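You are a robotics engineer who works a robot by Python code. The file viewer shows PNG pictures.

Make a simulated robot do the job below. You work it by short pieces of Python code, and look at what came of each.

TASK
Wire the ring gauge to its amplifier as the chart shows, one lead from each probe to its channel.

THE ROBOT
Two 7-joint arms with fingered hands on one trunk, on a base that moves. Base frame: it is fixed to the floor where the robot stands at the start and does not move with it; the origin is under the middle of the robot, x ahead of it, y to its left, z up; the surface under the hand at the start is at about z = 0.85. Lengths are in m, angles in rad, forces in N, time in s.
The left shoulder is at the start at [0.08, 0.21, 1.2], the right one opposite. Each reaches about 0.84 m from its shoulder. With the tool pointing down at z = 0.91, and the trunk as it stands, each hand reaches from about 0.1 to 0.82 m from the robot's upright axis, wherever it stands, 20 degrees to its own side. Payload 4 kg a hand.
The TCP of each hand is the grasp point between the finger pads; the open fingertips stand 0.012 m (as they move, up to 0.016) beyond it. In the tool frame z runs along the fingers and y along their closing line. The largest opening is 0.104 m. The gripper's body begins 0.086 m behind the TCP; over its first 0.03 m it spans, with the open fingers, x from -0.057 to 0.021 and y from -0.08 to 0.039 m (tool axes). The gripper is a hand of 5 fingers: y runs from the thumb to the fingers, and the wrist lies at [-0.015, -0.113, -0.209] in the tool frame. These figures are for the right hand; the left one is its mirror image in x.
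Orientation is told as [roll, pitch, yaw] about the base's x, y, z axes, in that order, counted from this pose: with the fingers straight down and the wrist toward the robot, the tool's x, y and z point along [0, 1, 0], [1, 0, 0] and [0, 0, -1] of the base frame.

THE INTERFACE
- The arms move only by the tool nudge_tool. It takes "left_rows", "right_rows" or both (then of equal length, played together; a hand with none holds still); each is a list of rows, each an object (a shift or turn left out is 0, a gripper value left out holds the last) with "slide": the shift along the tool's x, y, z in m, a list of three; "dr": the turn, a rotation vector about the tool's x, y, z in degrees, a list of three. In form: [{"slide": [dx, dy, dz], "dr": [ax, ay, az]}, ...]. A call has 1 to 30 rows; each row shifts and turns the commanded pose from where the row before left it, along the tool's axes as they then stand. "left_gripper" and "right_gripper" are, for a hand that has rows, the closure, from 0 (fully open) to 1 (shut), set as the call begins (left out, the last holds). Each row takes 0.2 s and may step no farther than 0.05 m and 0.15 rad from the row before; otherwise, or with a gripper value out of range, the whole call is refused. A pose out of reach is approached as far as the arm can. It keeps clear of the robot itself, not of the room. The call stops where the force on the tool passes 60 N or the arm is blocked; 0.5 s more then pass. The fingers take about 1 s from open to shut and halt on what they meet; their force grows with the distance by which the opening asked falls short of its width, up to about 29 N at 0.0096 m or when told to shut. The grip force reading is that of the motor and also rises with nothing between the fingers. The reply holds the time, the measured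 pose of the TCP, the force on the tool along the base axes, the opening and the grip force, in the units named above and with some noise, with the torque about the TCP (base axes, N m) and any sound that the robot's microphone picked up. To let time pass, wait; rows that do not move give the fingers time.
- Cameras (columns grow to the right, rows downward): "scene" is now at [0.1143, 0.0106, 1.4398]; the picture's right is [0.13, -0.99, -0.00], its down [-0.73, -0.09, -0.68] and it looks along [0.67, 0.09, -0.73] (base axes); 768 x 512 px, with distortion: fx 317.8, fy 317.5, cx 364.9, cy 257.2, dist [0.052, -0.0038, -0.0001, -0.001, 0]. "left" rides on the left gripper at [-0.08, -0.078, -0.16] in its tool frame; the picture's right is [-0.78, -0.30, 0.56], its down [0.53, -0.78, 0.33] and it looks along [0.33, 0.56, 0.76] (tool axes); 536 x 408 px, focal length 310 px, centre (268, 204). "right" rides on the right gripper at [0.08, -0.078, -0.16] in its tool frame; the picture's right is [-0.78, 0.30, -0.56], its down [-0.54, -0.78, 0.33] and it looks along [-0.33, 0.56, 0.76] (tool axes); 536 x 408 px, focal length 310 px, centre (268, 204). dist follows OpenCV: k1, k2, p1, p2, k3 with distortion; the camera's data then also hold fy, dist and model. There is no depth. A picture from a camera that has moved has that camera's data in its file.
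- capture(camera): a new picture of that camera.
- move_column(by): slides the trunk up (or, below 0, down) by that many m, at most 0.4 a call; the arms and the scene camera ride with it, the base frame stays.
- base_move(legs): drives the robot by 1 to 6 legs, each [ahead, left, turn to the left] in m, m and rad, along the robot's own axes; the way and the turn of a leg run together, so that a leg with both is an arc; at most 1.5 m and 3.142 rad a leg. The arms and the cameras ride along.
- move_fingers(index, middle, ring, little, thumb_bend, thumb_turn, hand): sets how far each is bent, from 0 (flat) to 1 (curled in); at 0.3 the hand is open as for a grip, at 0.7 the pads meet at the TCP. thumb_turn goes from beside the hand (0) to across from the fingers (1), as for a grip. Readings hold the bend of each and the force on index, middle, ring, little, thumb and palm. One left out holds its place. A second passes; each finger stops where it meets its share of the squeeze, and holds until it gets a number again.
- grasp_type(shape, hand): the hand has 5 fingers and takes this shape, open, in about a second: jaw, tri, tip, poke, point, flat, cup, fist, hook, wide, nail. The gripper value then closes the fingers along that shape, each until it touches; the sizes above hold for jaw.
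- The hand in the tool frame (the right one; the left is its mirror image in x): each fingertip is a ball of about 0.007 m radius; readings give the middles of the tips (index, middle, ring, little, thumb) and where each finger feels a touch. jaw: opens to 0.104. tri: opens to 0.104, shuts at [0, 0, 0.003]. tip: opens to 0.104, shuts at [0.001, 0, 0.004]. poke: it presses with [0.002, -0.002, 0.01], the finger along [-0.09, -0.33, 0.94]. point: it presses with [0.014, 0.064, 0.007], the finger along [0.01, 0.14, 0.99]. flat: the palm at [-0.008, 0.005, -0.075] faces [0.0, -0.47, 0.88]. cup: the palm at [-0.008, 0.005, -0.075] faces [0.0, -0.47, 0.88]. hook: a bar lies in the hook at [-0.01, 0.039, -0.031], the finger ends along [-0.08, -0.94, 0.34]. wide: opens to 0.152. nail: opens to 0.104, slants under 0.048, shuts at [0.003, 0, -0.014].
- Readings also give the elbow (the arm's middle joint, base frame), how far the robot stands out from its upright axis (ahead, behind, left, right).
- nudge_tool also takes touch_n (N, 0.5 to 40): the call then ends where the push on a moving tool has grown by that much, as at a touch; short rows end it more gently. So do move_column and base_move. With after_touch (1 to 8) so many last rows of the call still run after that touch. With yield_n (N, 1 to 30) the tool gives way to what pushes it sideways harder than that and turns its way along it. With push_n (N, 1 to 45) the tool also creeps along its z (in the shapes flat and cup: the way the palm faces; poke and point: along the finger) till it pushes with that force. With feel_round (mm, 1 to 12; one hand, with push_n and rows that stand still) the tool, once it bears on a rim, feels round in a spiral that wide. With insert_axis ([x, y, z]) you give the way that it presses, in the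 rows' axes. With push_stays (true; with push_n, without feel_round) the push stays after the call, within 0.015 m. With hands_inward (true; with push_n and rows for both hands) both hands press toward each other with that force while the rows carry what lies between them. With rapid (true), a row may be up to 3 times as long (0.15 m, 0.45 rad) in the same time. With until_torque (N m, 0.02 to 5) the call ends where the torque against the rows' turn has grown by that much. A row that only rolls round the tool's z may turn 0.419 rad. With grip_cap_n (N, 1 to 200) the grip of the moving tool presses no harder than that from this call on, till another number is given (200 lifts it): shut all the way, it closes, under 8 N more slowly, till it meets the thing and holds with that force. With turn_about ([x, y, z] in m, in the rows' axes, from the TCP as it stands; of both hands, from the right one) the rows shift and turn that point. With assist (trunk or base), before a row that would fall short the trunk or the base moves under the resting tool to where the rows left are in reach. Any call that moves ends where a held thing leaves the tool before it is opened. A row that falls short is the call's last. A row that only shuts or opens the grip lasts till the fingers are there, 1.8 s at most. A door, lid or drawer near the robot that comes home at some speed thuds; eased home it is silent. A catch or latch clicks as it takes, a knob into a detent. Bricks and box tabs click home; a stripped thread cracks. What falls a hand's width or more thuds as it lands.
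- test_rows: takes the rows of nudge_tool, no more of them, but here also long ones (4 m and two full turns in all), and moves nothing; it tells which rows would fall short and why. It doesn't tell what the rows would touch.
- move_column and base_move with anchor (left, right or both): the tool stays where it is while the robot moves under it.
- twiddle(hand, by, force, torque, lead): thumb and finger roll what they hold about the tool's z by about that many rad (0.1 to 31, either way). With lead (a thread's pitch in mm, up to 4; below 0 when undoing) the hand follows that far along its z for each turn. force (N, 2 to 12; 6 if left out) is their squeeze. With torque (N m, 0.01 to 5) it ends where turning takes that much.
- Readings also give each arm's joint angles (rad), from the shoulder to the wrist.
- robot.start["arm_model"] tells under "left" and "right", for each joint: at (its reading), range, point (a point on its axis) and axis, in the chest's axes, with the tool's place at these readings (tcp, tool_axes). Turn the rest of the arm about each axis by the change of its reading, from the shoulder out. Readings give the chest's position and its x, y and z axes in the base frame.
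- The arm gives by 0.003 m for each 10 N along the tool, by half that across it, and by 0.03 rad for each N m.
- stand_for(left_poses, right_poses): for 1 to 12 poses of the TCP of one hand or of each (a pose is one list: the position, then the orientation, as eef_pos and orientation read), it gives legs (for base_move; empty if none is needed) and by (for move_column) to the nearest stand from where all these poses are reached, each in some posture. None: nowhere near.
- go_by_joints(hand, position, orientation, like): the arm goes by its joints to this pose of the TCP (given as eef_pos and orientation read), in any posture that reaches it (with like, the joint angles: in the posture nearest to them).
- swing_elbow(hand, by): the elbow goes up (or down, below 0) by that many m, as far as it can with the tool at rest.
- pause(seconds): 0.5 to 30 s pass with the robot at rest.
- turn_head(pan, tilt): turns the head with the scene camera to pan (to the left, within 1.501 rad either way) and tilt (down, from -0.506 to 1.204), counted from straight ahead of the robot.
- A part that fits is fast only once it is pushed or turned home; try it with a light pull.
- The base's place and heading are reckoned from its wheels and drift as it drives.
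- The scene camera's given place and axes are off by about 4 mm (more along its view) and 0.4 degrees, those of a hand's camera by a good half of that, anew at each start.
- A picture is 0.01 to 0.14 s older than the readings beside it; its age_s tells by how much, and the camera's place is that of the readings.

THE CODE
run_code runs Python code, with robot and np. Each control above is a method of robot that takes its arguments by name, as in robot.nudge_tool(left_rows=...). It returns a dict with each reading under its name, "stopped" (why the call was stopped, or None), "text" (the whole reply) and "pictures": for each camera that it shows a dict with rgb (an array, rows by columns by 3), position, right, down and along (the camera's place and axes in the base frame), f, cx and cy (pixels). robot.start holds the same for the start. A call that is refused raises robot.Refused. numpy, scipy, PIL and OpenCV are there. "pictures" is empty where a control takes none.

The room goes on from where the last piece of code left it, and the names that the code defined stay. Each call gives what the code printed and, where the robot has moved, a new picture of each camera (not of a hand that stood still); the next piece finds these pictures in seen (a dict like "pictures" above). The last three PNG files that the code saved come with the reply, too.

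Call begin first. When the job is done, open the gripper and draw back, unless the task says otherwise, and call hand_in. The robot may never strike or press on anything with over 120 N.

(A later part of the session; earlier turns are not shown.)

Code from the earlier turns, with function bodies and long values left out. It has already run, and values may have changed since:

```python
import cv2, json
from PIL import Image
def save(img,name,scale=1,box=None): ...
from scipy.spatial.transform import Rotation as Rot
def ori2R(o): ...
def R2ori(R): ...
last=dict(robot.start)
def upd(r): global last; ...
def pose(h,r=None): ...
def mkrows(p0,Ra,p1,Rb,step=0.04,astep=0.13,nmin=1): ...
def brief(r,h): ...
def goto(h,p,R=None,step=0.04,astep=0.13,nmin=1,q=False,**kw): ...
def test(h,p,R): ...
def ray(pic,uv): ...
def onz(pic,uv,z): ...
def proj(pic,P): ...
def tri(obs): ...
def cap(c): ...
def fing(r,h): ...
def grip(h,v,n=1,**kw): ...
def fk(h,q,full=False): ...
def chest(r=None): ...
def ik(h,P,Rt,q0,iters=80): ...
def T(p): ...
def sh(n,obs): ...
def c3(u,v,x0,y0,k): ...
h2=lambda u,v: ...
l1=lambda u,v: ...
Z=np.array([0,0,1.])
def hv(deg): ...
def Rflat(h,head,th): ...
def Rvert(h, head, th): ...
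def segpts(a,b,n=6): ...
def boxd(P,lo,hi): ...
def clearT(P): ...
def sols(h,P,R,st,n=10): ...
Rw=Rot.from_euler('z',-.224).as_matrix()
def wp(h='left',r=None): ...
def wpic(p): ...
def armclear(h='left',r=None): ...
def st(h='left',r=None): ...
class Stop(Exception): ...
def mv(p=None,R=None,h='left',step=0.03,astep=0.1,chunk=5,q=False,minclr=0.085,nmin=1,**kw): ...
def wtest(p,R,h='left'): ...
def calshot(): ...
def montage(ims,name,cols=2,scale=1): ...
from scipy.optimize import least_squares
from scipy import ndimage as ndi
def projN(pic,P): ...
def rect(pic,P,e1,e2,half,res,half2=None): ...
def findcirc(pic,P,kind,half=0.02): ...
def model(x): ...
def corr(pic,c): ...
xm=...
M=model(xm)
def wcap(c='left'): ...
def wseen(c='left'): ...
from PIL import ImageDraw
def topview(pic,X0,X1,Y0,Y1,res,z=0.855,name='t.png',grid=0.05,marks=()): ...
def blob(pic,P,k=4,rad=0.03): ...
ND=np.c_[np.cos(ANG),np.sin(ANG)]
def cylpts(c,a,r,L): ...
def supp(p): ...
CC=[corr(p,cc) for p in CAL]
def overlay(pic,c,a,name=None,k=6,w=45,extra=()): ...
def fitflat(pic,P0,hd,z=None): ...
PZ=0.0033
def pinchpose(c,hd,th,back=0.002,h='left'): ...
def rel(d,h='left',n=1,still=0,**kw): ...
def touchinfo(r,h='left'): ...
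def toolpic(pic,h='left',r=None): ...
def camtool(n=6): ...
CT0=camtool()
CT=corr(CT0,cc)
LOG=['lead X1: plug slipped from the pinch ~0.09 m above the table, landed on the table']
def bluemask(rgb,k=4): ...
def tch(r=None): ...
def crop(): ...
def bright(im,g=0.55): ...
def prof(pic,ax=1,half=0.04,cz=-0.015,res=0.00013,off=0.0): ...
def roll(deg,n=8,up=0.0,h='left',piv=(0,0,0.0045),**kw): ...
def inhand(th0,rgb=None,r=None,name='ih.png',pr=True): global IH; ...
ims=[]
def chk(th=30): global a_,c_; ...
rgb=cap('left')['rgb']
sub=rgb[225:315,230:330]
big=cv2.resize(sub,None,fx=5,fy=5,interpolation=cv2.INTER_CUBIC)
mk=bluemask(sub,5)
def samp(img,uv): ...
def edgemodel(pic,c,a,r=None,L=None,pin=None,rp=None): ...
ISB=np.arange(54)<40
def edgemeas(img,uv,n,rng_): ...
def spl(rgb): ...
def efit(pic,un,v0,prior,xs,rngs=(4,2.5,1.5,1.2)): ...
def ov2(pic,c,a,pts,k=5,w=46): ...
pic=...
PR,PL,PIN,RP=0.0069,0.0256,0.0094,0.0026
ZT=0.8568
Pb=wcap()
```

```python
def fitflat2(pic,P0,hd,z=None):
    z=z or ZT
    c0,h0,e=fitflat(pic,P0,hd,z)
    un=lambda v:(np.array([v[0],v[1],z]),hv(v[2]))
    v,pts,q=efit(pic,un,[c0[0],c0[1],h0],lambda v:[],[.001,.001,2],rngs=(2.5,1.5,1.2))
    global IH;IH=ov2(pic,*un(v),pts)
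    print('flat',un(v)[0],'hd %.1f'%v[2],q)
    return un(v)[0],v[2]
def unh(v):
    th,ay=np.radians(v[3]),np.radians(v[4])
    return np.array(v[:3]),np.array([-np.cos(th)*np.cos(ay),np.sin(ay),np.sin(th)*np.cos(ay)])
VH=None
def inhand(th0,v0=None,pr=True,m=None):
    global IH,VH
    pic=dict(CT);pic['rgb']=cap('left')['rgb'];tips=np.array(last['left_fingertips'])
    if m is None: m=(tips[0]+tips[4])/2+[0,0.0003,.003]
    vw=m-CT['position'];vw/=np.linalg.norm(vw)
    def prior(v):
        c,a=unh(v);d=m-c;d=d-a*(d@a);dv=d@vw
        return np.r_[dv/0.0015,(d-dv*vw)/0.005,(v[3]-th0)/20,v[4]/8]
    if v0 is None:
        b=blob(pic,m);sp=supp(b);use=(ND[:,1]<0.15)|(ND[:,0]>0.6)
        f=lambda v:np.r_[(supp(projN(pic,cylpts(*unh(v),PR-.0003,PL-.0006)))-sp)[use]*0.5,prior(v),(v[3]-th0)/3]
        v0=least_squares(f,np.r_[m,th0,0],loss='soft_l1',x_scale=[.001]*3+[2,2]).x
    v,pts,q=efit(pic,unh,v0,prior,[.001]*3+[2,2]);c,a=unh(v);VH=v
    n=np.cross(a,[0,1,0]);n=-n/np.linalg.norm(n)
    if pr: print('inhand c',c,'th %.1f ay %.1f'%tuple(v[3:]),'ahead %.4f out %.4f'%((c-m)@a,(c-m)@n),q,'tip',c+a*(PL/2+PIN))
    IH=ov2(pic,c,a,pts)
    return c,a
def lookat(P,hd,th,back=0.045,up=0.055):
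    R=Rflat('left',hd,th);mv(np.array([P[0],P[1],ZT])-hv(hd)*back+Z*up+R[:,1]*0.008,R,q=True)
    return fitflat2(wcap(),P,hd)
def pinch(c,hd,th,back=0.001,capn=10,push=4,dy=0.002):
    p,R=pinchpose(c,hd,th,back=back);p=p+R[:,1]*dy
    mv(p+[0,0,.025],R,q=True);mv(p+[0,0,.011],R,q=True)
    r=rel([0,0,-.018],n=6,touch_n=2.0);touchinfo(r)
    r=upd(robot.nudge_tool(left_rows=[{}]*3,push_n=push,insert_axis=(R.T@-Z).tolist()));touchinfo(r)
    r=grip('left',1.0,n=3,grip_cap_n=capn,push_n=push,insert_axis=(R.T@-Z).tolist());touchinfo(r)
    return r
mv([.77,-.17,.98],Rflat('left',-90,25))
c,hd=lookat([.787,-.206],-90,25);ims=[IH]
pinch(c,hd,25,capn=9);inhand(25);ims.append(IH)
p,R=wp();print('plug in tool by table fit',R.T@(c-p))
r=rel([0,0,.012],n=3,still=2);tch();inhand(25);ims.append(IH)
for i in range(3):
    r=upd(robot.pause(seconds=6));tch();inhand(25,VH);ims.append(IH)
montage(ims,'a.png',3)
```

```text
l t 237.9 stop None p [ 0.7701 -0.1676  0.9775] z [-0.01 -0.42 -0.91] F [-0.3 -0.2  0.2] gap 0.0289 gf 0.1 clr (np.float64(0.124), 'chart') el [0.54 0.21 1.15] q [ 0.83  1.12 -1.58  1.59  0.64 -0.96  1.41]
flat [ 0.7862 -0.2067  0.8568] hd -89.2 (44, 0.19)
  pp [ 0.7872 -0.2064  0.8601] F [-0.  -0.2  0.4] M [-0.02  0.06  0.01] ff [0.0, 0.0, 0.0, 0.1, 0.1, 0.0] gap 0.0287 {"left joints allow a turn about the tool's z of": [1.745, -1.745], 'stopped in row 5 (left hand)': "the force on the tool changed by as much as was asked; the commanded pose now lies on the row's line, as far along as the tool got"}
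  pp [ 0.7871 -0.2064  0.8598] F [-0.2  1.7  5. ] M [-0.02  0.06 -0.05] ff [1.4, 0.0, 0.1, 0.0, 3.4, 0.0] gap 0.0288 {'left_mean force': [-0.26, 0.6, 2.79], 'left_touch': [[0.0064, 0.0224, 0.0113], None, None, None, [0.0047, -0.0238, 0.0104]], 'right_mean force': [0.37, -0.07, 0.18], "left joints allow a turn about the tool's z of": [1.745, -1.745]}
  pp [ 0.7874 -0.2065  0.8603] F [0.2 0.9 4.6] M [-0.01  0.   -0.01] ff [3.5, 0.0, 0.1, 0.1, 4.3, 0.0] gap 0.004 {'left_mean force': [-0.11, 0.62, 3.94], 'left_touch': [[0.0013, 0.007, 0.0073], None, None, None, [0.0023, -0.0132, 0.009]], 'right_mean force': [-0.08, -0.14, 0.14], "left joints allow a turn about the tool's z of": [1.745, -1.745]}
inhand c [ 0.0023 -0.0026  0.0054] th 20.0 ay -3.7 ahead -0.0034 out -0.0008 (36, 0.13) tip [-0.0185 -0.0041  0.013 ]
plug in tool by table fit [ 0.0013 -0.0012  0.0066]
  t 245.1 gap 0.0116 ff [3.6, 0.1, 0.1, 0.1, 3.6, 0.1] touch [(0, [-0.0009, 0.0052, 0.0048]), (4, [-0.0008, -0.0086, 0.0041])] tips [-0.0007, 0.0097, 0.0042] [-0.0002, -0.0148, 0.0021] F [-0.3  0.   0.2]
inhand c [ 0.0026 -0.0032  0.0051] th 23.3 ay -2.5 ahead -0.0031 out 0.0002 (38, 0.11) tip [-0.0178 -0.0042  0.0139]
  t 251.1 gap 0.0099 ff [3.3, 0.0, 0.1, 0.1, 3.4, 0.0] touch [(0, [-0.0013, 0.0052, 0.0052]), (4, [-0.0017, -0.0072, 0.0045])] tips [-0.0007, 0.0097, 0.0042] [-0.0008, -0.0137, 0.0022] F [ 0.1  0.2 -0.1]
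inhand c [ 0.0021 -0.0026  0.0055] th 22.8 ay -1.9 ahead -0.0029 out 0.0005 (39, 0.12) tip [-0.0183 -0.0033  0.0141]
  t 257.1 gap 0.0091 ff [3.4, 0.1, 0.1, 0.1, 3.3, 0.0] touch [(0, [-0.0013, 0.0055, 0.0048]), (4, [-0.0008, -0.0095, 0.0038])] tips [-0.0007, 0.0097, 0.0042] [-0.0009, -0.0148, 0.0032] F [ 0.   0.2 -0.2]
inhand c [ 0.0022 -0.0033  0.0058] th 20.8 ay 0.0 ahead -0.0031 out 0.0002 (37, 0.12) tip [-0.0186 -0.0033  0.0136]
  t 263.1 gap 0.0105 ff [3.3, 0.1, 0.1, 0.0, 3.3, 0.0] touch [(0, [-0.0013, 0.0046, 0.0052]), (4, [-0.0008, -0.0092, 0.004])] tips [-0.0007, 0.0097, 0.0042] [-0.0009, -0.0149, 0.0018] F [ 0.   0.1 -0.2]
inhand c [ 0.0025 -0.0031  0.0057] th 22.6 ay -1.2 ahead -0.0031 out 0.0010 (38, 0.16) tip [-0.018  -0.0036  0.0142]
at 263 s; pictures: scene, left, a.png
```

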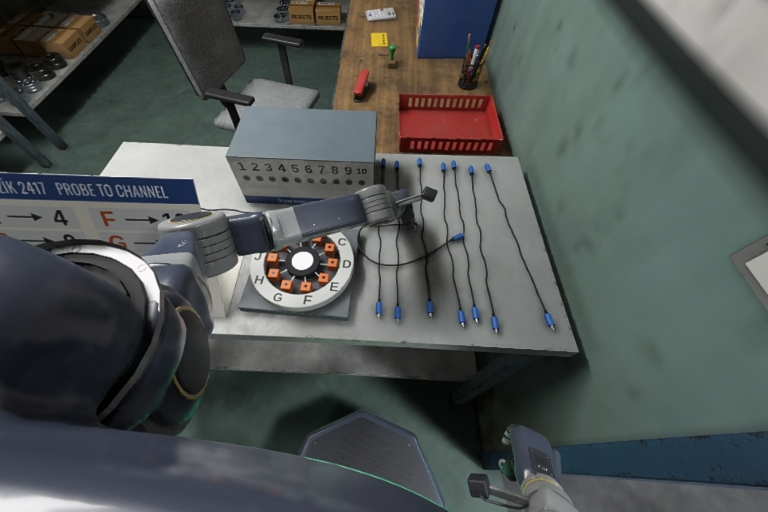

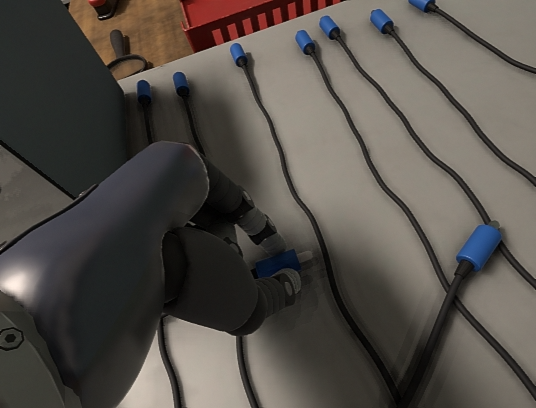

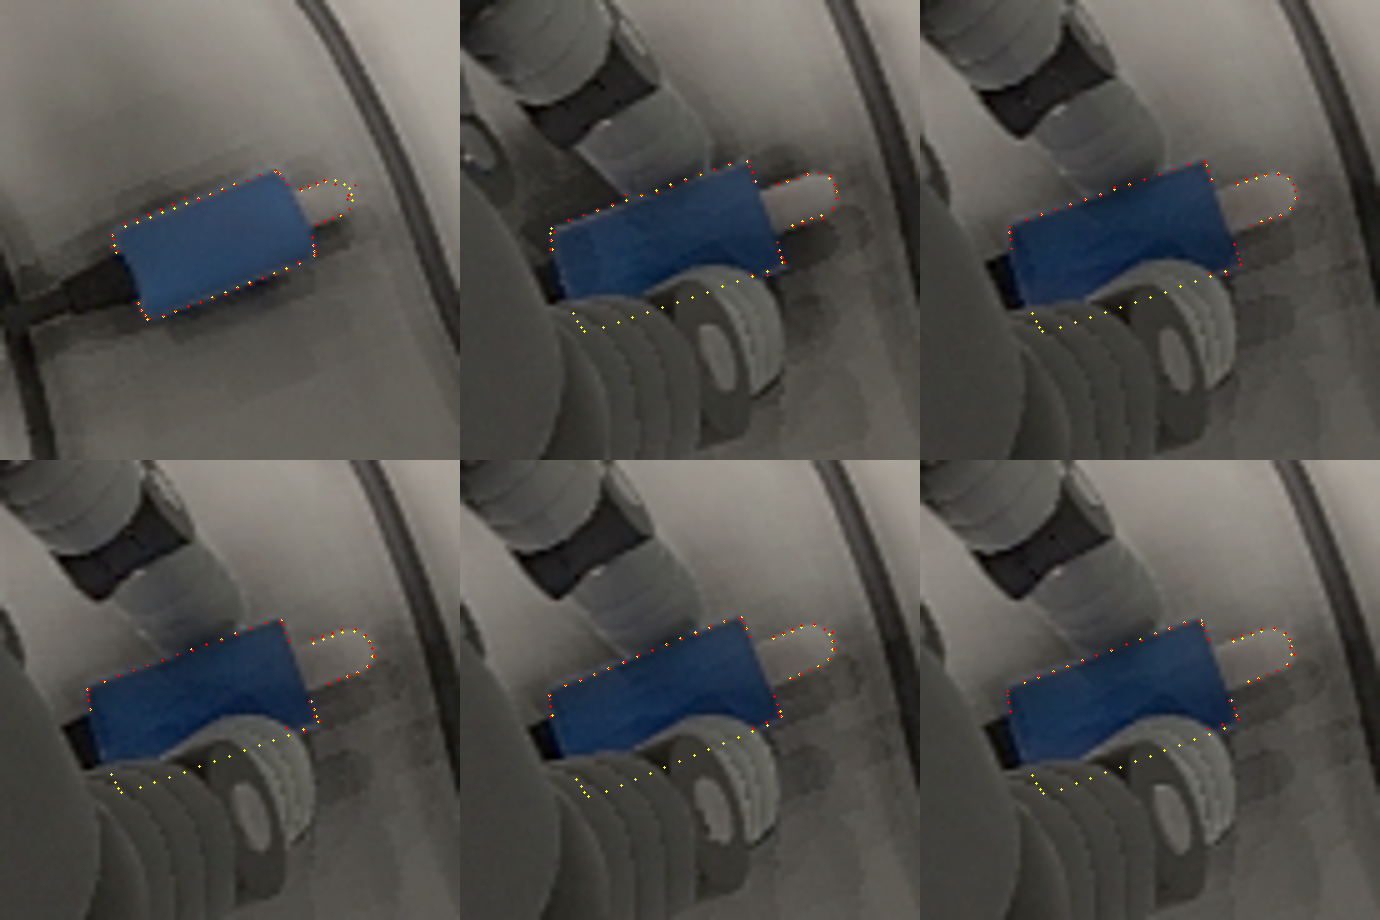

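```python
def putdown(openv=0.73,up=0.04):
    r=rel([0,0,-.045],n=15,touch_n=1.5);touchinfo(r)
    r=rel([0,0,.001]);grip('left',openv,n=2);rel([0,0,up],n=3)
putdown()
mv([.73,-.02,1.0],Rflat('left',-90,15))
Pb=wcap();topview(Pb,.62,.92,-.40,0.05,0.0004,z=ZT,name='a.png');
```

```text
pp [ 0.7872 -0.2075  0.8596] F [-0.5 -0.4  0.1] M [ 0.   -0.03  0.  ] ff [4.5, 0.0, 0.0, 0.1, 4.9, 0.1] gap 0.0105 {'left_touch': [[-0.0011, 0.0039, 0.0055], None, None, None, [0.0004, -0.0104, 0.0052]], "left joints allow a turn about the tool's z of": [1.745, -1.745], 'stopped in row 5 (left hand)': "the force on the tool changed by as much as was asked; the commanded pose now lies on the row's line, as far along as the tool got"}
l t 270.6 stop None p [ 0.7308 -0.0155  1.0005] z [ 0.   -0.26 -0.97] F [ 0.5 -0.9  0. ] gap 0.0282 gf 0.0 clr (np.float64(0.149), 'chart') el [0.46 0.31 1.18] q [ 1.29  1.22 -1.67  1.89  0.76 -1.05  1.17]
at 271 s; pictures: scene, left, a.png
```

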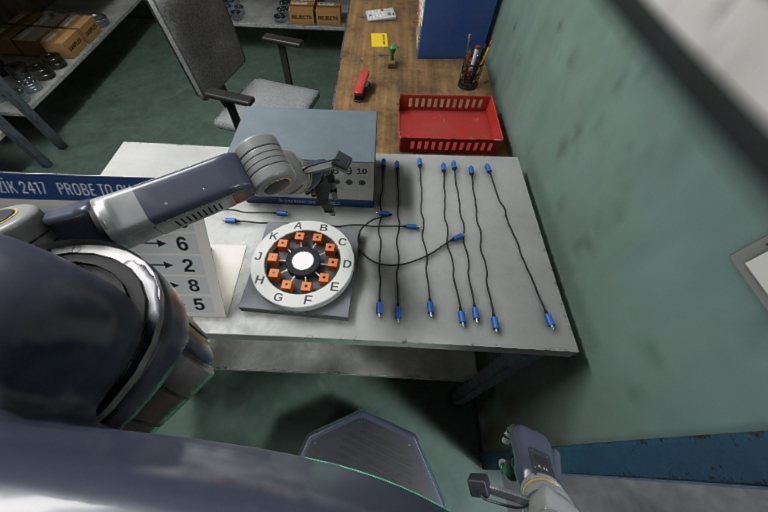

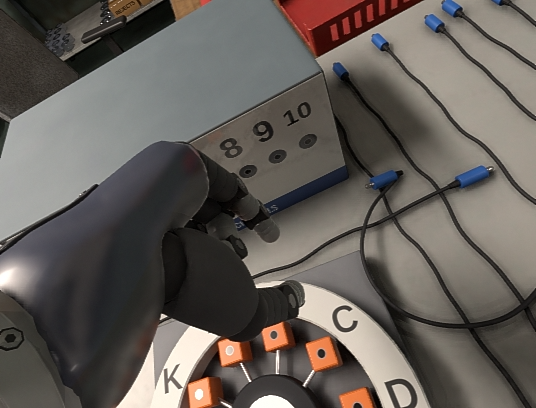

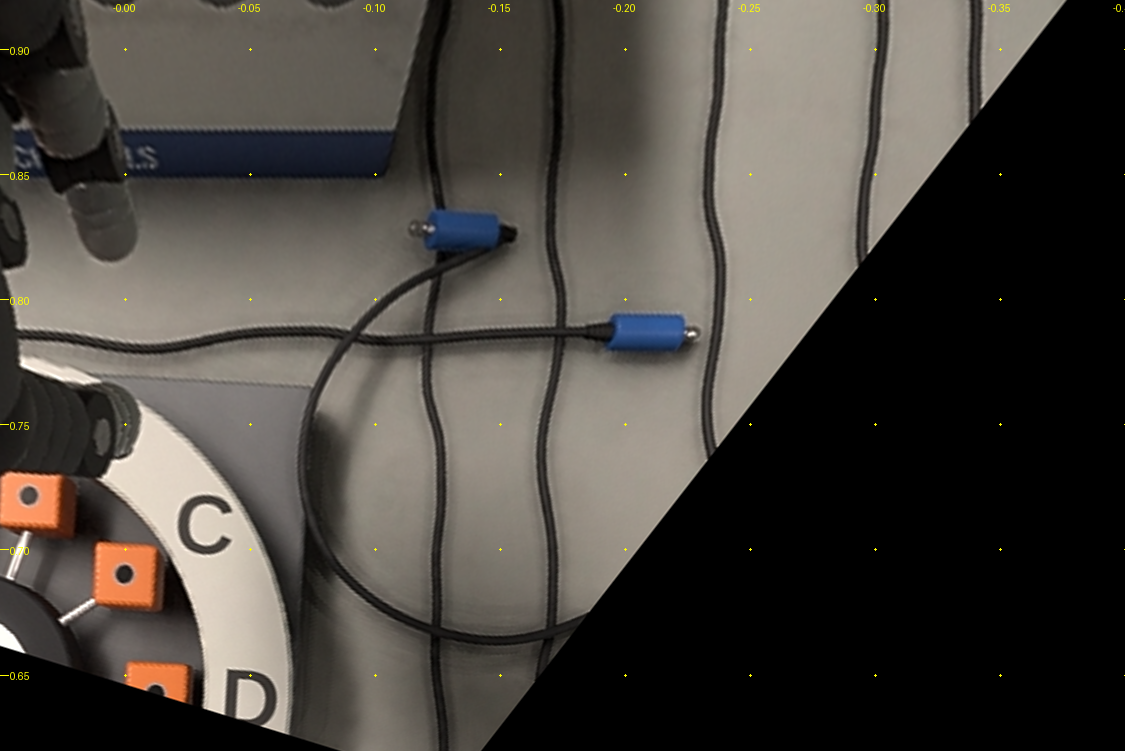

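```python
def touchinfo(r,h='left'):
    t=r.get(h+'_touch') or [None]*5
    print('  pp',wp(h,r)[0]+wp(h,r)[1][:,2]*PZ,'F',np.round(Rw@r.get(h+'_mean force',r[h+'_contact_force']),1),'ff',r[h+'_finger forces'],'touch',[(i,x) for i,x in enumerate(t) if x],(r['stopped'] or '')[:90])
grip('left',0.77)
mv([.72,-.22,.99],Rflat('left',-60,35))
c,hd=lookat([.757,-.322],-57,35);ims=[IH]
pinch(c,hd,35,back=0.004,capn=9,push=5);inhand(35);ims.append(IH)
r=rel([0,0,.015],n=3,still=2);tch();inhand(35);ims.append(IH)
r=upd(robot.pause(seconds=6));tch();inhand(35,VH);ims.append(IH)
montage(ims,'a.png',2)
```

```text
l t 273.9 stop None p [ 0.7207 -0.2208  0.9894] z [ 0.29 -0.5  -0.82] F [-0.4  0.4  0.3] gap 0.025 gf 0.0 clr (np.float64(0.135), 'chart') el [0.53 0.13 1.09] q [ 0.53  0.87 -1.48  1.71  0.06 -1.48  2.14]
flat [ 0.7578 -0.3228  0.8568] hd -60.0 (50, 0.22)
  pp [ 0.7589 -0.3176  0.8598] F [-1.  -0.4  0.2] ff [0.0, 0.1, 0.0, 0.0, 0.2, 0.0] touch [] stopped in row 5 (left hand): the force on the tool changed by as much as was asked; the c
  pp [ 0.7595 -0.3173  0.8592] F [-0.9  0.9  4.1] ff [0.2, 0.1, 0.0, 0.1, 5.3, 0.0] touch [(4, [0.0058, -0.0209, 0.011])] 
  pp [ 0.7583 -0.3194  0.8587] F [-1.2 -0.1  4.9] ff [4.6, 0.1, 0.0, 0.1, 7.5, 0.0] touch [(0, [-0.0016, 0.0058, 0.0054]), (4, [0.0005, -0.0096, 0.0073])] 
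inhand c [-0.0017 -0.0032  0.0035] th 33.6 ay 2.5 ahead -0.0012 out -0.0025 (38, 0.11) tip [-0.0202 -0.0022  0.0158]
  t 281.6 gap 0.0104 ff [3.1, 0.0, 0.1, 0.1, 3.3, 0.1] touch [(0, [0.0009, 0.0079, 0.0052]), (4, [-0.0004, -0.0063, 0.0045])] tips [-0.001, 0.0119, 0.0033] [-0.0009, -0.0114, 0.0029] F [-0.4 -0.1 -0.6]
inhand c [0.0009 0.0001 0.0094] th 31.6 ay 0.1 ahead 0.0001 out 0.0037 (40, 0.13) tip [-0.018   0.0001  0.021 ]
  t 287.6 gap 0.0117 ff [3.5, 0.0, 0.0, 0.0, 3.4, 0.0] touch [(0, [-0.0001, 0.0065, 0.0049]), (4, [-0.0007, -0.0064, 0.0039])] tips [-0.001, 0.0119, 0.0033] [-0.0022, -0.0112, 0.0034] F [-0.1 -0.1 -0.2]
inhand c [0.0005 0.0004 0.0096] th 31.1 ay 3.0 ahead -0.0001 out 0.0039 (39, 0.07) tip [-0.0185  0.0016  0.021 ]
at 288 s; pictures: scene, left, a.png
```

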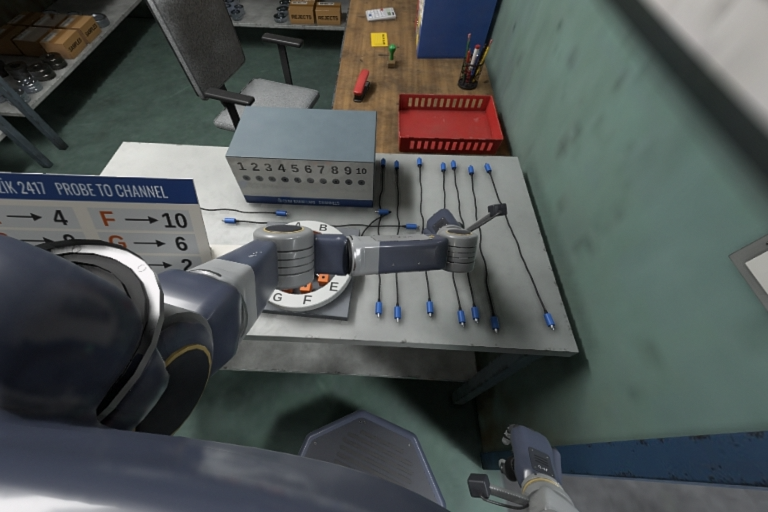

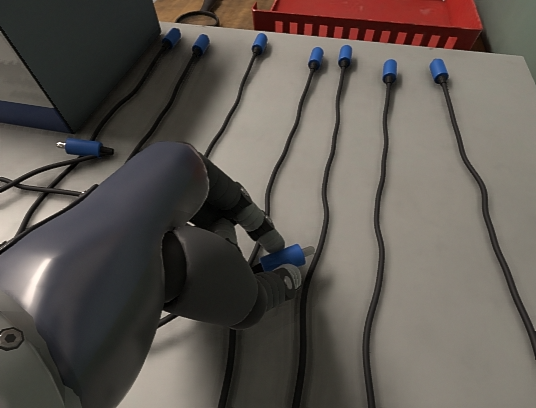

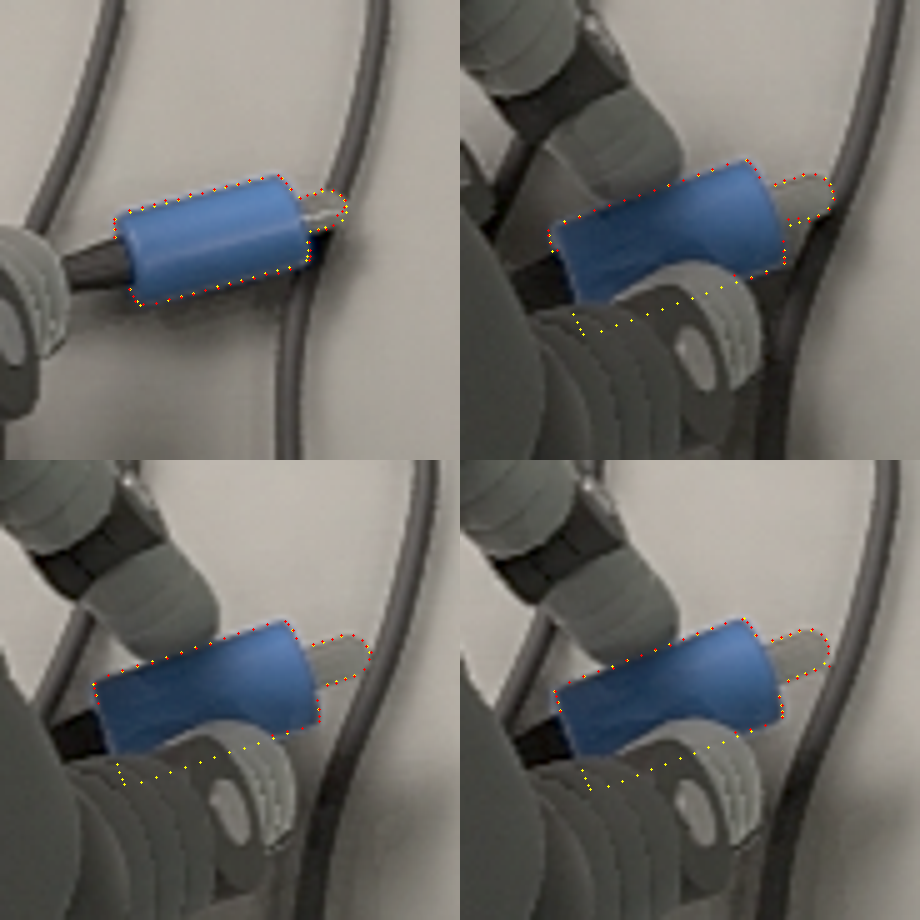

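```python
def unh(v):
    th,ay=np.radians(v[3]),np.radians(v[4]);k=v[5] if len(v)>5 else 1
    return np.array(v[:3]),np.array([-np.cos(th)*np.cos(ay),np.sin(ay),np.sin(th)*np.cos(ay)]),PR*k,PL*k,PIN*k,RP*k
def inhand(th0,v0=None,pr=True,m=None,rgb=None):
    global IH,VH,IHQ
    pic=dict(CT);pic['rgb']=rgb if rgb is not None else cap('left')['rgb'];tips=np.array(last['left_fingertips'])
    t0=np.radians(th0);n0=np.array([np.sin(t0),0,np.cos(t0)])
    if m is None: m=(tips[0]+tips[4])/2+[0,0.0003,.0012]+n0*0.002
    vw=m-CT['position'];vw/=np.linalg.norm(vw)
    def prior(v):
        c,a=unh(v)[:2];d=m-c;d=d-a*(d@a);dv=d@vw
        return np.r_[dv/0.0004,(d-dv*vw)/0.002,(v[3]-th0)/20,v[4]/8,(v[5]-1)/0.03]
    if v0 is None:
        b=blob(pic,m);sp=supp(b);use=(ND[:,1]<0.15)|(ND[:,0]>0.6)
        f=lambda v:np.r_[(supp(projN(pic,cylpts(*unh(v)[:2],PR-.0003,PL-.0006)))-sp)[use]*0.5,prior(v),(v[3]-th0)/3,(v[5]-1)/.002]
        v0=least_squares(f,np.r_[m,th0,0,1],loss='soft_l1',x_scale=[.001]*3+[2,2,.01]).x
    v,pts,q=efit(pic,unh,v0,prior,[.001]*3+[2,2,.01]);c,a=unh(v)[:2];VH=v;IHQ=q
    if pr: print('inhand c',c,'th %.1f ay %.1f k %.3f'%tuple(v[3:]),'ahead %.4f lat'%((c-m)@a),np.round((c-m)-a*((c-m)@a),4),q,'tip',c+a*(PL/2+PIN))
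    IH=ov2(pic,c,a,pts)
    return c,a
c_,a_=inhand(32)
mv([.75,-.26,.95],step=0.02);tch()
mv([.73,-.12,.99],Rflat('left',-120,10),step=0.02,astep=0.08);tch()
mv([.72,-.03,1.0],Rvert('left',45,65),step=0.02,astep=0.08);tch()
c_,a_=inhand(32);save(IH,'a.png')
```

```text
inhand c [-0.0007 -0.0008  0.0071] th 31.1 ay 3.0 k 0.984 ahead 0.0005 lat [ 0.0003 -0.0014  0.0006] (39, 0.06) tip [-0.0197  0.0004  0.0185]
l t 289.0 stop None p [ 0.7471 -0.2591  0.9485] z [ 0.29 -0.49 -0.82] F [-0.1  0.3  0.5] gap 0.0117 gf 4.2 clr (np.float64(0.156), 'chart') el [0.54 0.1  1.09] q [ 0.38  0.88 -1.45  1.46  0.04 -1.35  2.2 ]
  t 289.0 gap 0.0117 ff [3.4, 0.0, 0.0, 0.0, 3.6, 0.0] touch [(0, [-0.0002, 0.0066, 0.0048]), (4, [-0.001, -0.0051, 0.0036])] tips [-0.001, 0.0119, 0.0033] [-0.0022, -0.0112, 0.0034] F [-0.1  0.3  0.5]
l t 293.4 stop None p [ 0.7309 -0.1211  0.991 ] z [-0.09 -0.15 -0.98] F [-1.   0.  -0.4] gap 0.0117 gf 4.3 clr (np.float64(0.145), 'chart') el [0.54 0.25 1.23] q [ 0.96  1.37 -1.73  1.68  1.06 -0.83  0.77]
  t 293.4 gap 0.0117 ff [3.3, 0.0, 0.0, 0.1, 3.3, 0.0] touch [(0, [-0.0012, 0.0069, 0.0045]), (4, [-0.0011, -0.0064, 0.0036])] tips [-0.001, 0.0119, 0.0033] [-0.0022, -0.0112, 0.0034] F [-1.   0.  -0.4]
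l t 296.1 stop None p [ 0.7189 -0.0308  1.0021] z [ 0.31  0.29 -0.91] F [-0.4  0.4  0.2] gap 0.0123 gf 3.6 clr (np.float64(0.186), 'chart') el [0.52 0.28 1.28] q [ 1.06  1.54 -1.91  1.98  0.61 -0.97  0.72]
  t 296.1 gap 0.0123 ff [3.1, 0.0, 0.0, 0.1, 3.1, 0.0] touch [(0, [-0.0007, 0.0082, 0.0052]), (4, [-0.0009, -0.0064, 0.0036])] tips [-0.001, 0.0119, 0.0033] [-0.0019, -0.0125, 0.0031] F [-0.4  0.4  0.2]
inhand c [-0.0279  0.0123  0.0057] th 6.0 ay 12.1 k 1.006 ahead 0.0293 lat [ 0.001   0.0062 -0.0034] (8, 0.29) tip [-0.0495  0.0169  0.008 ]
at 296 s; pictures: scene, left, a.png
```

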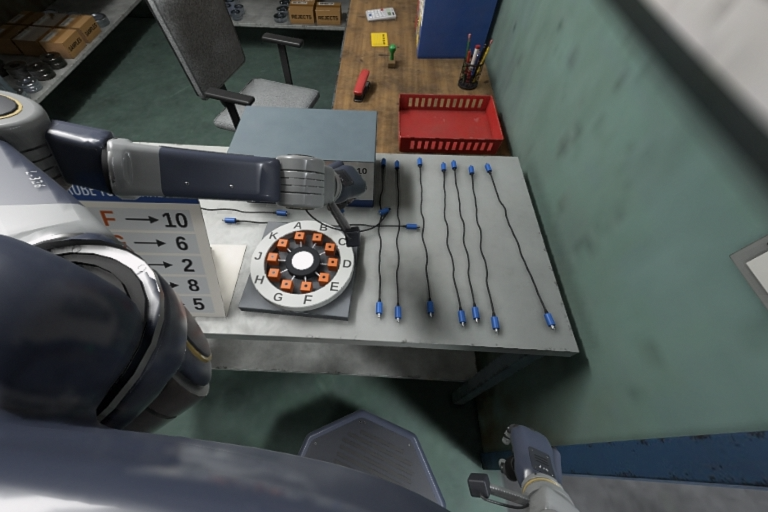

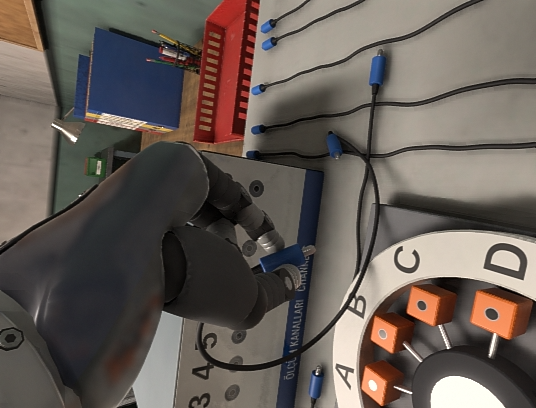

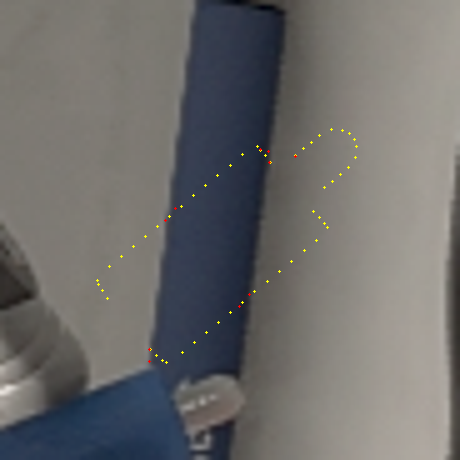

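```python
VH=np.array([-0.0007,-0.0008,0.0071,31.1,3.0,.984])
c_,a_=inhand(32,VH)
def Rfor(a_t,aw,Rn):
    # the smallest change of Rn that lays the plug's axis (tool frame a_t) along aw
    cur=Rn@a_t;ax=np.cross(cur,aw);s_=np.linalg.norm(ax)
    return Rot.from_rotvec(ax/max(s_,1e-9)*np.arctan2(s_,cur@aw)).as_matrix()@Rn
def tipt(): return c_+a_*(PL/2+PIN)
def over(k,head,gap,**kw):
    aw=-Z if isinstance(k,str) else AW
    Rn=Rvert('left',head,VH[3]) if isinstance(k,str) else Rflat('left',0,VH[3])
    R=Rfor(a_,aw,Rn);return M[k]-aw*gap-R@tipt(),R
AW=hv(np.degrees(xm[9]))
p,R=over('A',40,0.05);print(p,wtest(p,R))
mv(p+[0,0,.02],R,step=0.02,astep=0.08);tch()
c_,a_=inhand(32,VH)
p,R=over('A',40,0.025);mv(p,R,step=0.015);tch()
c_,a_=inhand(32,VH);save(IH,'a.png')
```

```text
inhand c [-0.0008 -0.0011  0.0069] th 27.3 ay 2.3 k 0.994 ahead 0.0007 lat [ 0.0002 -0.0012  0.0005] (30, 0.1) tip [-0.0205 -0.0002  0.017 ]
[0.7124 0.067  0.9714] every row is in reach
l t 299.3 stop None p [0.7144 0.0687 0.9897] z [ 0.67  0.59 -0.45] F [-0.4  0.2 -0.5] gap 0.0123 gf 3.9 clr (np.float64(0.178), 'chart') el [0.51 0.29 1.26] q [ 1.14  1.42 -2.37  2.07 -0.28 -1.33  0.8 ]
  t 299.3 gap 0.0123 ff [3.1, 0.1, 0.0, 0.0, 3.1, 0.1] touch [(0, [-0.0003, 0.0063, 0.0048]), (4, [-0.0013, -0.0063, 0.0034])] tips [-0.001, 0.0119, 0.0033] [-0.0019, -0.0125, 0.0031] F [-0.4  0.2 -0.5]
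inhand c [-0.0008 -0.0012  0.0069] th 26.5 ay 1.7 k 1.002 ahead 0.0007 lat [ 0.0002 -0.0012  0.0005] (36, 0.12) tip [-0.0207 -0.0006  0.0168]
l t 300.3 stop None p [0.7112 0.0656 0.9478] z [ 0.67  0.59 -0.45] F [ 0.6  1.1 -0.3] gap 0.0123 gf 4.2 clr (np.float64(0.164), 'chart') el [0.5  0.29 1.22] q [ 1.15  1.29 -2.42  1.97 -0.4  -1.33  0.81]
  t 300.3 gap 0.0123 ff [3.1, 0.1, 0.0, 0.1, 3.0, 0.0] touch [(0, [-0.0004, 0.0069, 0.0047]), (4, [-0.0009, -0.0063, 0.0035])] tips [-0.001, 0.0119, 0.0033] [-0.0019, -0.0125, 0.0031] F [ 0.6  1.1 -0.3]
inhand c [-0.0009 -0.0012  0.0069] th 25.8 ay 2.3 k 0.998 ahead 0.0007 lat [ 0.0002 -0.0012  0.0005] (39, 0.14) tip [-0.0208 -0.0003  0.0166]
at 300 s; pictures: scene, left, a.png
```

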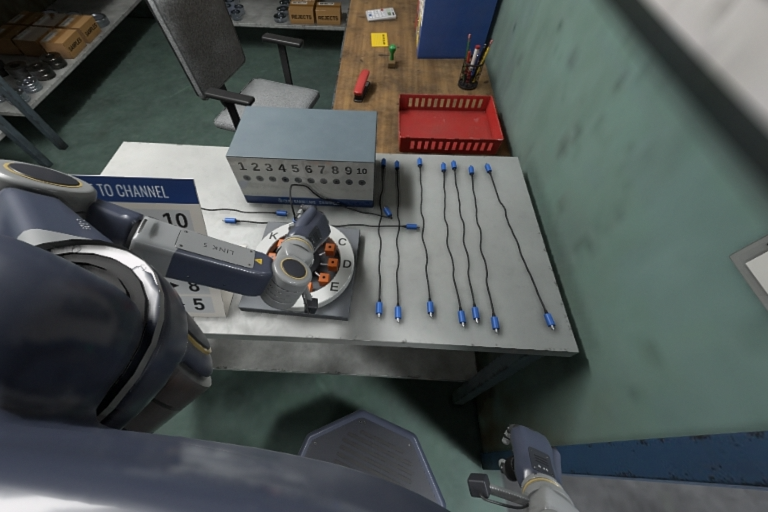

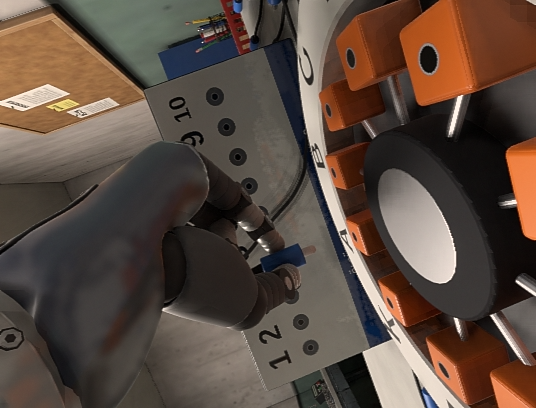

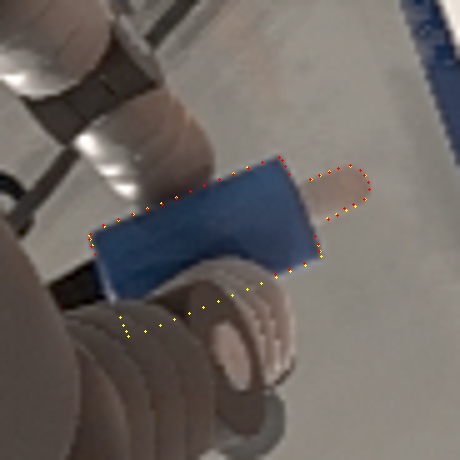

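```python
def tipw(r=None):
    p,R=wp('left',r);return p+R@tipt()
def meanpose(n=5):
    Ps=[];Rs=[]
    for i in range(n):
        rr=robot.capture(camera='left');p,R=wp('left',rr);Ps.append(p);Rs.append(R)
    return np.mean(Ps,0),Rot.from_matrix(np.array(Rs)).mean().as_matrix(),np.std(Ps,0)
p,R=over('A',75,0.025);mv(p,R,step=0.015,astep=0.08);tch()
c_,a_=inhand(27,VH)
p,R=over('A',75,0.006);mv(p,R,step=0.01)
print(meanpose());c_,a_=inhand(27,VH);print('tip-hole',tipw()-M['A'])
pic=wcap()
def markpic(pic,P,box=None,k=3):
    im=Image.fromarray(bright(pic['rgb'],0.75));box=box or (200,150,460,340);im=im.crop(box).resize(((box[2]-box[0])*k,(box[3]-box[1])*k),Image.BICUBIC);d=ImageDraw.Draw(im)
    for q in P:
        u,v=(projN(pic,q)-box[:2]+.5)*k-.5;d.ellipse([u-2,v-2,u+2,v+2],fill=(0,255,0))
    return np.array(im)
save(markpic(pic,list(M.values())+[tipw()],k=4),'a.png')
```

```text
l t 302.7 stop None p [0.7142 0.0684 0.9473] z [ 0.21  0.88 -0.44] F [ 0.4 -0.1 -0.3] gap 0.0124 gf 4.2 clr (np.float64(0.132), 'chart') el [0.52 0.21 1.13] q [ 0.86  0.99 -1.98  1.68 -0.14 -1.86  0.68]
  t 302.7 gap 0.0124 ff [2.9, 0.1, 0.0, 0.0, 2.9, 0.1] touch [(0, [0.0, 0.0073, 0.0047]), (4, [-0.0009, -0.0062, 0.0043])] tips [-0.001, 0.0119, 0.0033] [-0.0019, -0.0125, 0.0031] F [ 0.4 -0.1 -0.3]
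inhand c [-0.0009 -0.0012  0.0069] th 25.4 ay 1.3 k 0.990 ahead 0.0007 lat [ 0.0002 -0.0012  0.0005] (39, 0.11) tip [-0.021  -0.0007  0.0165]
l t 303.8 stop None p [0.7177 0.0636 0.9275] z [ 0.23  0.87 -0.43] F [-0.1 -0.9  0.1] gap 0.0124 gf 3.7 clr (np.float64(0.13), 'chart') el [0.52 0.2  1.12] q [ 0.83  0.96 -2.02  1.61 -0.18 -1.83  0.75]
Traceback (most recent call last):
  File "code45", line 12, in <module>
    print(meanpose());c_,a_=inhand(27,VH);print('tip-hole',tipw()-M['A'])
          ~~~~~~~~^^
  File "code45", line 7, in meanpose
    rr=robot.capture(camera='left');p,R=wp('left',rr);Ps.append(p);Rs.append(R)
                                        ~~^^^^^^^^^^^
  File "code13", line 4, in wp
    p,R=pose(h,r);return Rw@p,Rw@R
        ~~~~^^^^^
  File "code2", line 13, in pose
    return np.array(r[h+'_eef_pos']),ori2R(r[h+'_orientation'])
                    ~^^^^^^^^^^^^^^
KeyError: 'left_eef_pos'
at 304 s; pictures: scene, left
```

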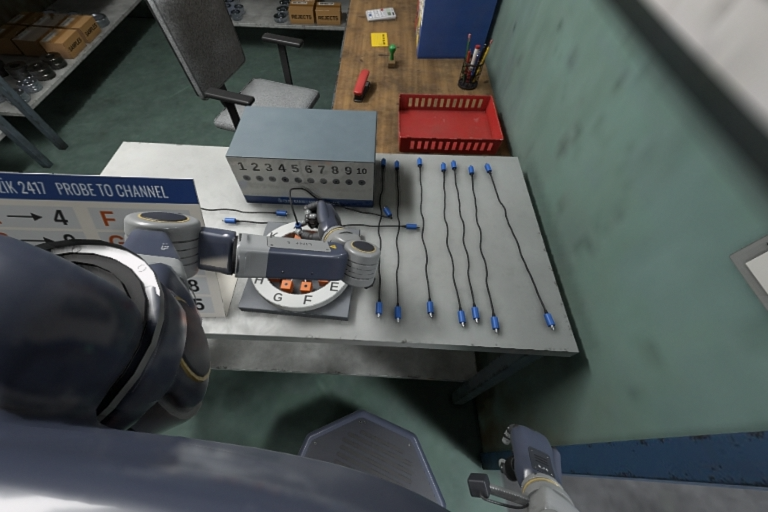

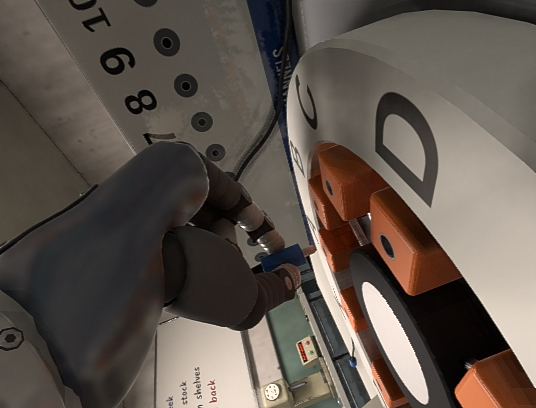

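```python
RC0=np.array([CT0['right'],CT0['down'],CT0['along']]).T
def pose_from_pic(raw):
    Rc=Rw@np.array([raw['right'],raw['down'],raw['along']]).T;R=Rc@RC0.T
    return Rw@raw['position']-R@CT0['position'],R
def meanpose(n=4):
    ps=[pose_from_pic(cap('left')) for i in range(n)]
    return np.mean([p for p,R in ps],0),Rot.from_matrix(np.array([R for p,R in ps])).mean().as_matrix(),np.std([p for p,R in ps],0)
def campic(p,R,rgb):
    q=dict(CT);q['rgb']=rgb;q['position']=p+R@CT['position']
    for k in ['right','down','along']: q[k]=R@CT[k]
    return q
USED=set()
def refine(pr=True):
    raw=cap('left');p,R=pose_from_pic(raw);pic=campic(p,R,raw['rgb']);ob=[]
    for k,P in M.items():
        if k in USED: continue
        d=P-pic['position'];d/=np.linalg.norm(d)
        if abs(d[2] if isinstance(k,str) else d[0])<0.2: continue
        f=findcirc(pic,P,'p' if isinstance(k,str) else 's',0.012 if isinstance(k,str) else 0.016)
        if f and f[1]>0.8: ob.append((k,f[0]))
    def f(v):
        q=campic(p+v[:3],Rot.from_rotvec(v[3:]).as_matrix()@R,None)
        return np.concatenate([(projN(q,M[k])-uv)/0.4 for k,uv in ob]+[v[:3]/0.0012,v[3:]/0.003])
    so=least_squares(f,np.zeros(6),loss='soft_l1',x_scale=0.001);v=so.x
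    if pr: print('refine',[k for k,uv in ob],v,'res',np.round(np.abs(so.fun[:-6]).mean()*0.4,2) if ob else None)
    p2,R2=p+v[:3],Rot.from_rotvec(v[3:]).as_matrix()@R
    return p2,R2,campic(p2,R2,raw['rgb'])
def markpic(pic,P,box=None,k=3):
    im=Image.fromarray(bright(pic['rgb'],0.75));box=np.array(box or (200,150,460,340));im=im.crop(tuple(box)).resize(((box[2]-box[0])*k,(box[3]-box[1])*k),Image.BICUBIC);d=ImageDraw.Draw(im)
    for q in P:
        u,v=(projN(pic,q)-box[:2]+.5)*k-.5;d.ellipse([u-2,v-2,u+2,v+2],fill=(0,255,0))
    return np.array(im)
print(meanpose());c_,a_=inhand(27,VH);print('tip-hole',tipw()-M['A'])
p,R,pic=refine();print('tip-hole refined',p+R@tipt()-M['A'],R@a_)
save(markpic(pic,list(M.values())+[p+R@tipt()],k=4),'a.png')
```

```text
(array([0.7175, 0.0635, 0.9275]), array([[ 0.1243,  0.9646,  0.2326],
       [ 0.4104, -0.2634,  0.873 ],
       [ 0.9034, -0.013 , -0.4286]]), array([0., 0., 0.]))
inhand c [-0.0013 -0.0013  0.007 ] th 20.6 ay 0.1 k 0.992 ahead 0.0010 lat [ 0.0002 -0.0013  0.0005] (36, 0.16) tip [-0.0221 -0.0012  0.0149]
tip-hole [ 0.0013 -0.0039  0.0058]
refine ['D', 6, 7, 8, 9] [-0.0001 -0.0021 -0.0013  0.0012 -0.0034  0.0007] res 0.07
tip-hole refined [ 0.001  -0.006   0.0045] [-0.0287 -0.0763 -0.9967]
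at 304 s; pictures: a.png
```

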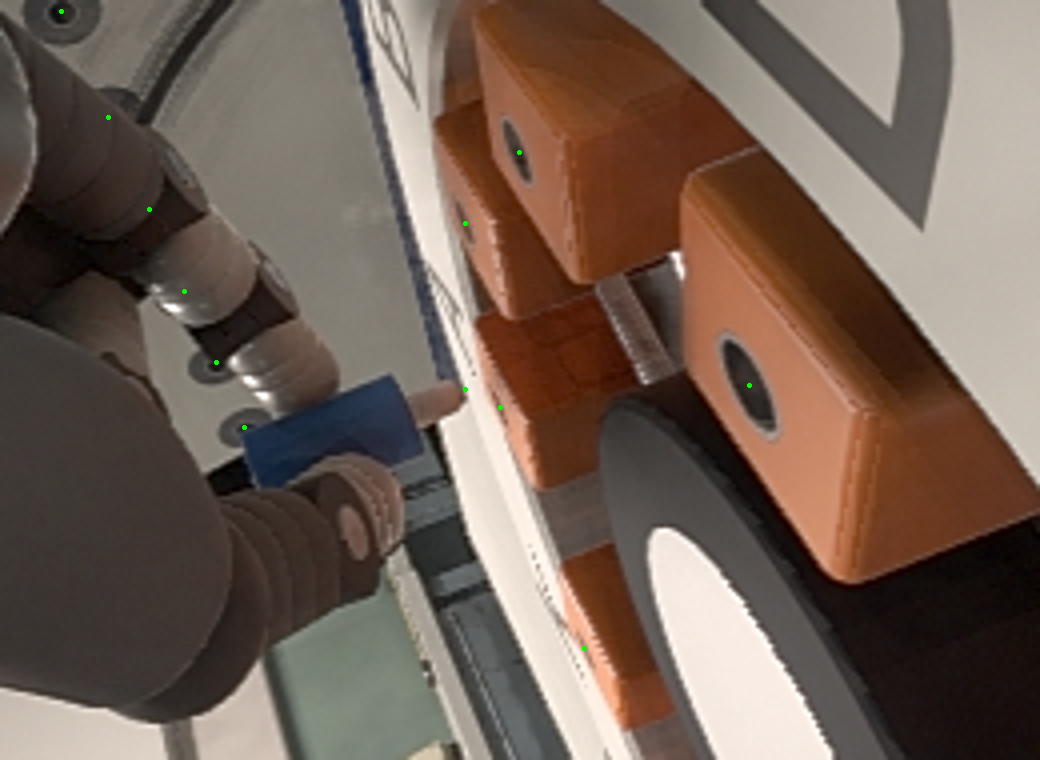

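```python
def err(k,pr=True):
    global c_,a_
    p,R,pic=refine(pr=False);c_,a_=inhand(VH[3],VH,pr=False,rgb=pic['rgb'])
    e=p+R@tipt()-M[k]
    if pr: print('  tip-hole mm',np.round(e*1000,1),'axis',np.round(R@a_,3),'th %.1f ay %.1f'%(VH[3],VH[4]),IHQ,'by readings',np.round((tipw()-M[k])*1000,1))
    global PICN;PICN=pic
    return e
def servo(k,gap,n=3,tol=0.0007):
    aw=-Z if isinstance(k,str) else AW
    for i in range(n+1):
        e=err(k)+aw*gap
        if np.linalg.norm(e-aw*(e@aw))<tol and abs(e@aw)<0.002 or i==n: break
        rel(-e,n=2,still=1)
    return e
servo('A',0.003)
save(markpic(PICN,[M['A']],box=(230,200,360,310),k=7),'a.png')
r=rel([0,0,-.012],n=8,touch_n=1.5);touchinfo(r);err('A')
save(markpic(PICN,[M['A']],box=(230,200,360,310),k=7),'b.png')
```

```text
tip-hole mm [ 1.1 -6.   4.4] axis [-0.029 -0.077 -0.997] th 20.6 ay 0.2 (36, 0.17) by readings [ 1.3 -3.9  5.8]
  tip-hole mm [-1.  -1.5  4. ] axis [-0.065 -0.118 -0.991] th 17.9 ay -1.3 (38, 0.16) by readings [-1.1  0.3  4. ]
  tip-hole mm [-0.4 -0.6  3.1] axis [-0.085 -0.138 -0.987] th 16.4 ay -2.1 (36, 0.11) by readings [-0.6  2.2  3.6]
  tip-hole mm [-1.  -0.1  3.4] axis [-0.097 -0.137 -0.986] th 16.3 ay -2.4 (37, 0.11) by readings [-0.5  1.8  1.8]
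  pp [0.7175 0.0722 0.9206] F [ 0.2 -1.1  1.9] ff [3.6, 0.0, 0.0, 0.0, 2.9, 0.0] touch [(0, [-0.0015, 0.0071, 0.0051]), (4, [-0.0003, -0.0058, 0.005])] stopped in row 5 (left hand): the force on the tool changed by as much as was asked; the c
  tip-hole mm [ 0.3 -0.3  1.1] axis [-0.115 -0.146 -0.983] th 15.5 ay -3.3 (38, 0.11) by readings [-1.6  0.5  1.3]
at 307 s; pictures: scene, left, a.png, b.png
```

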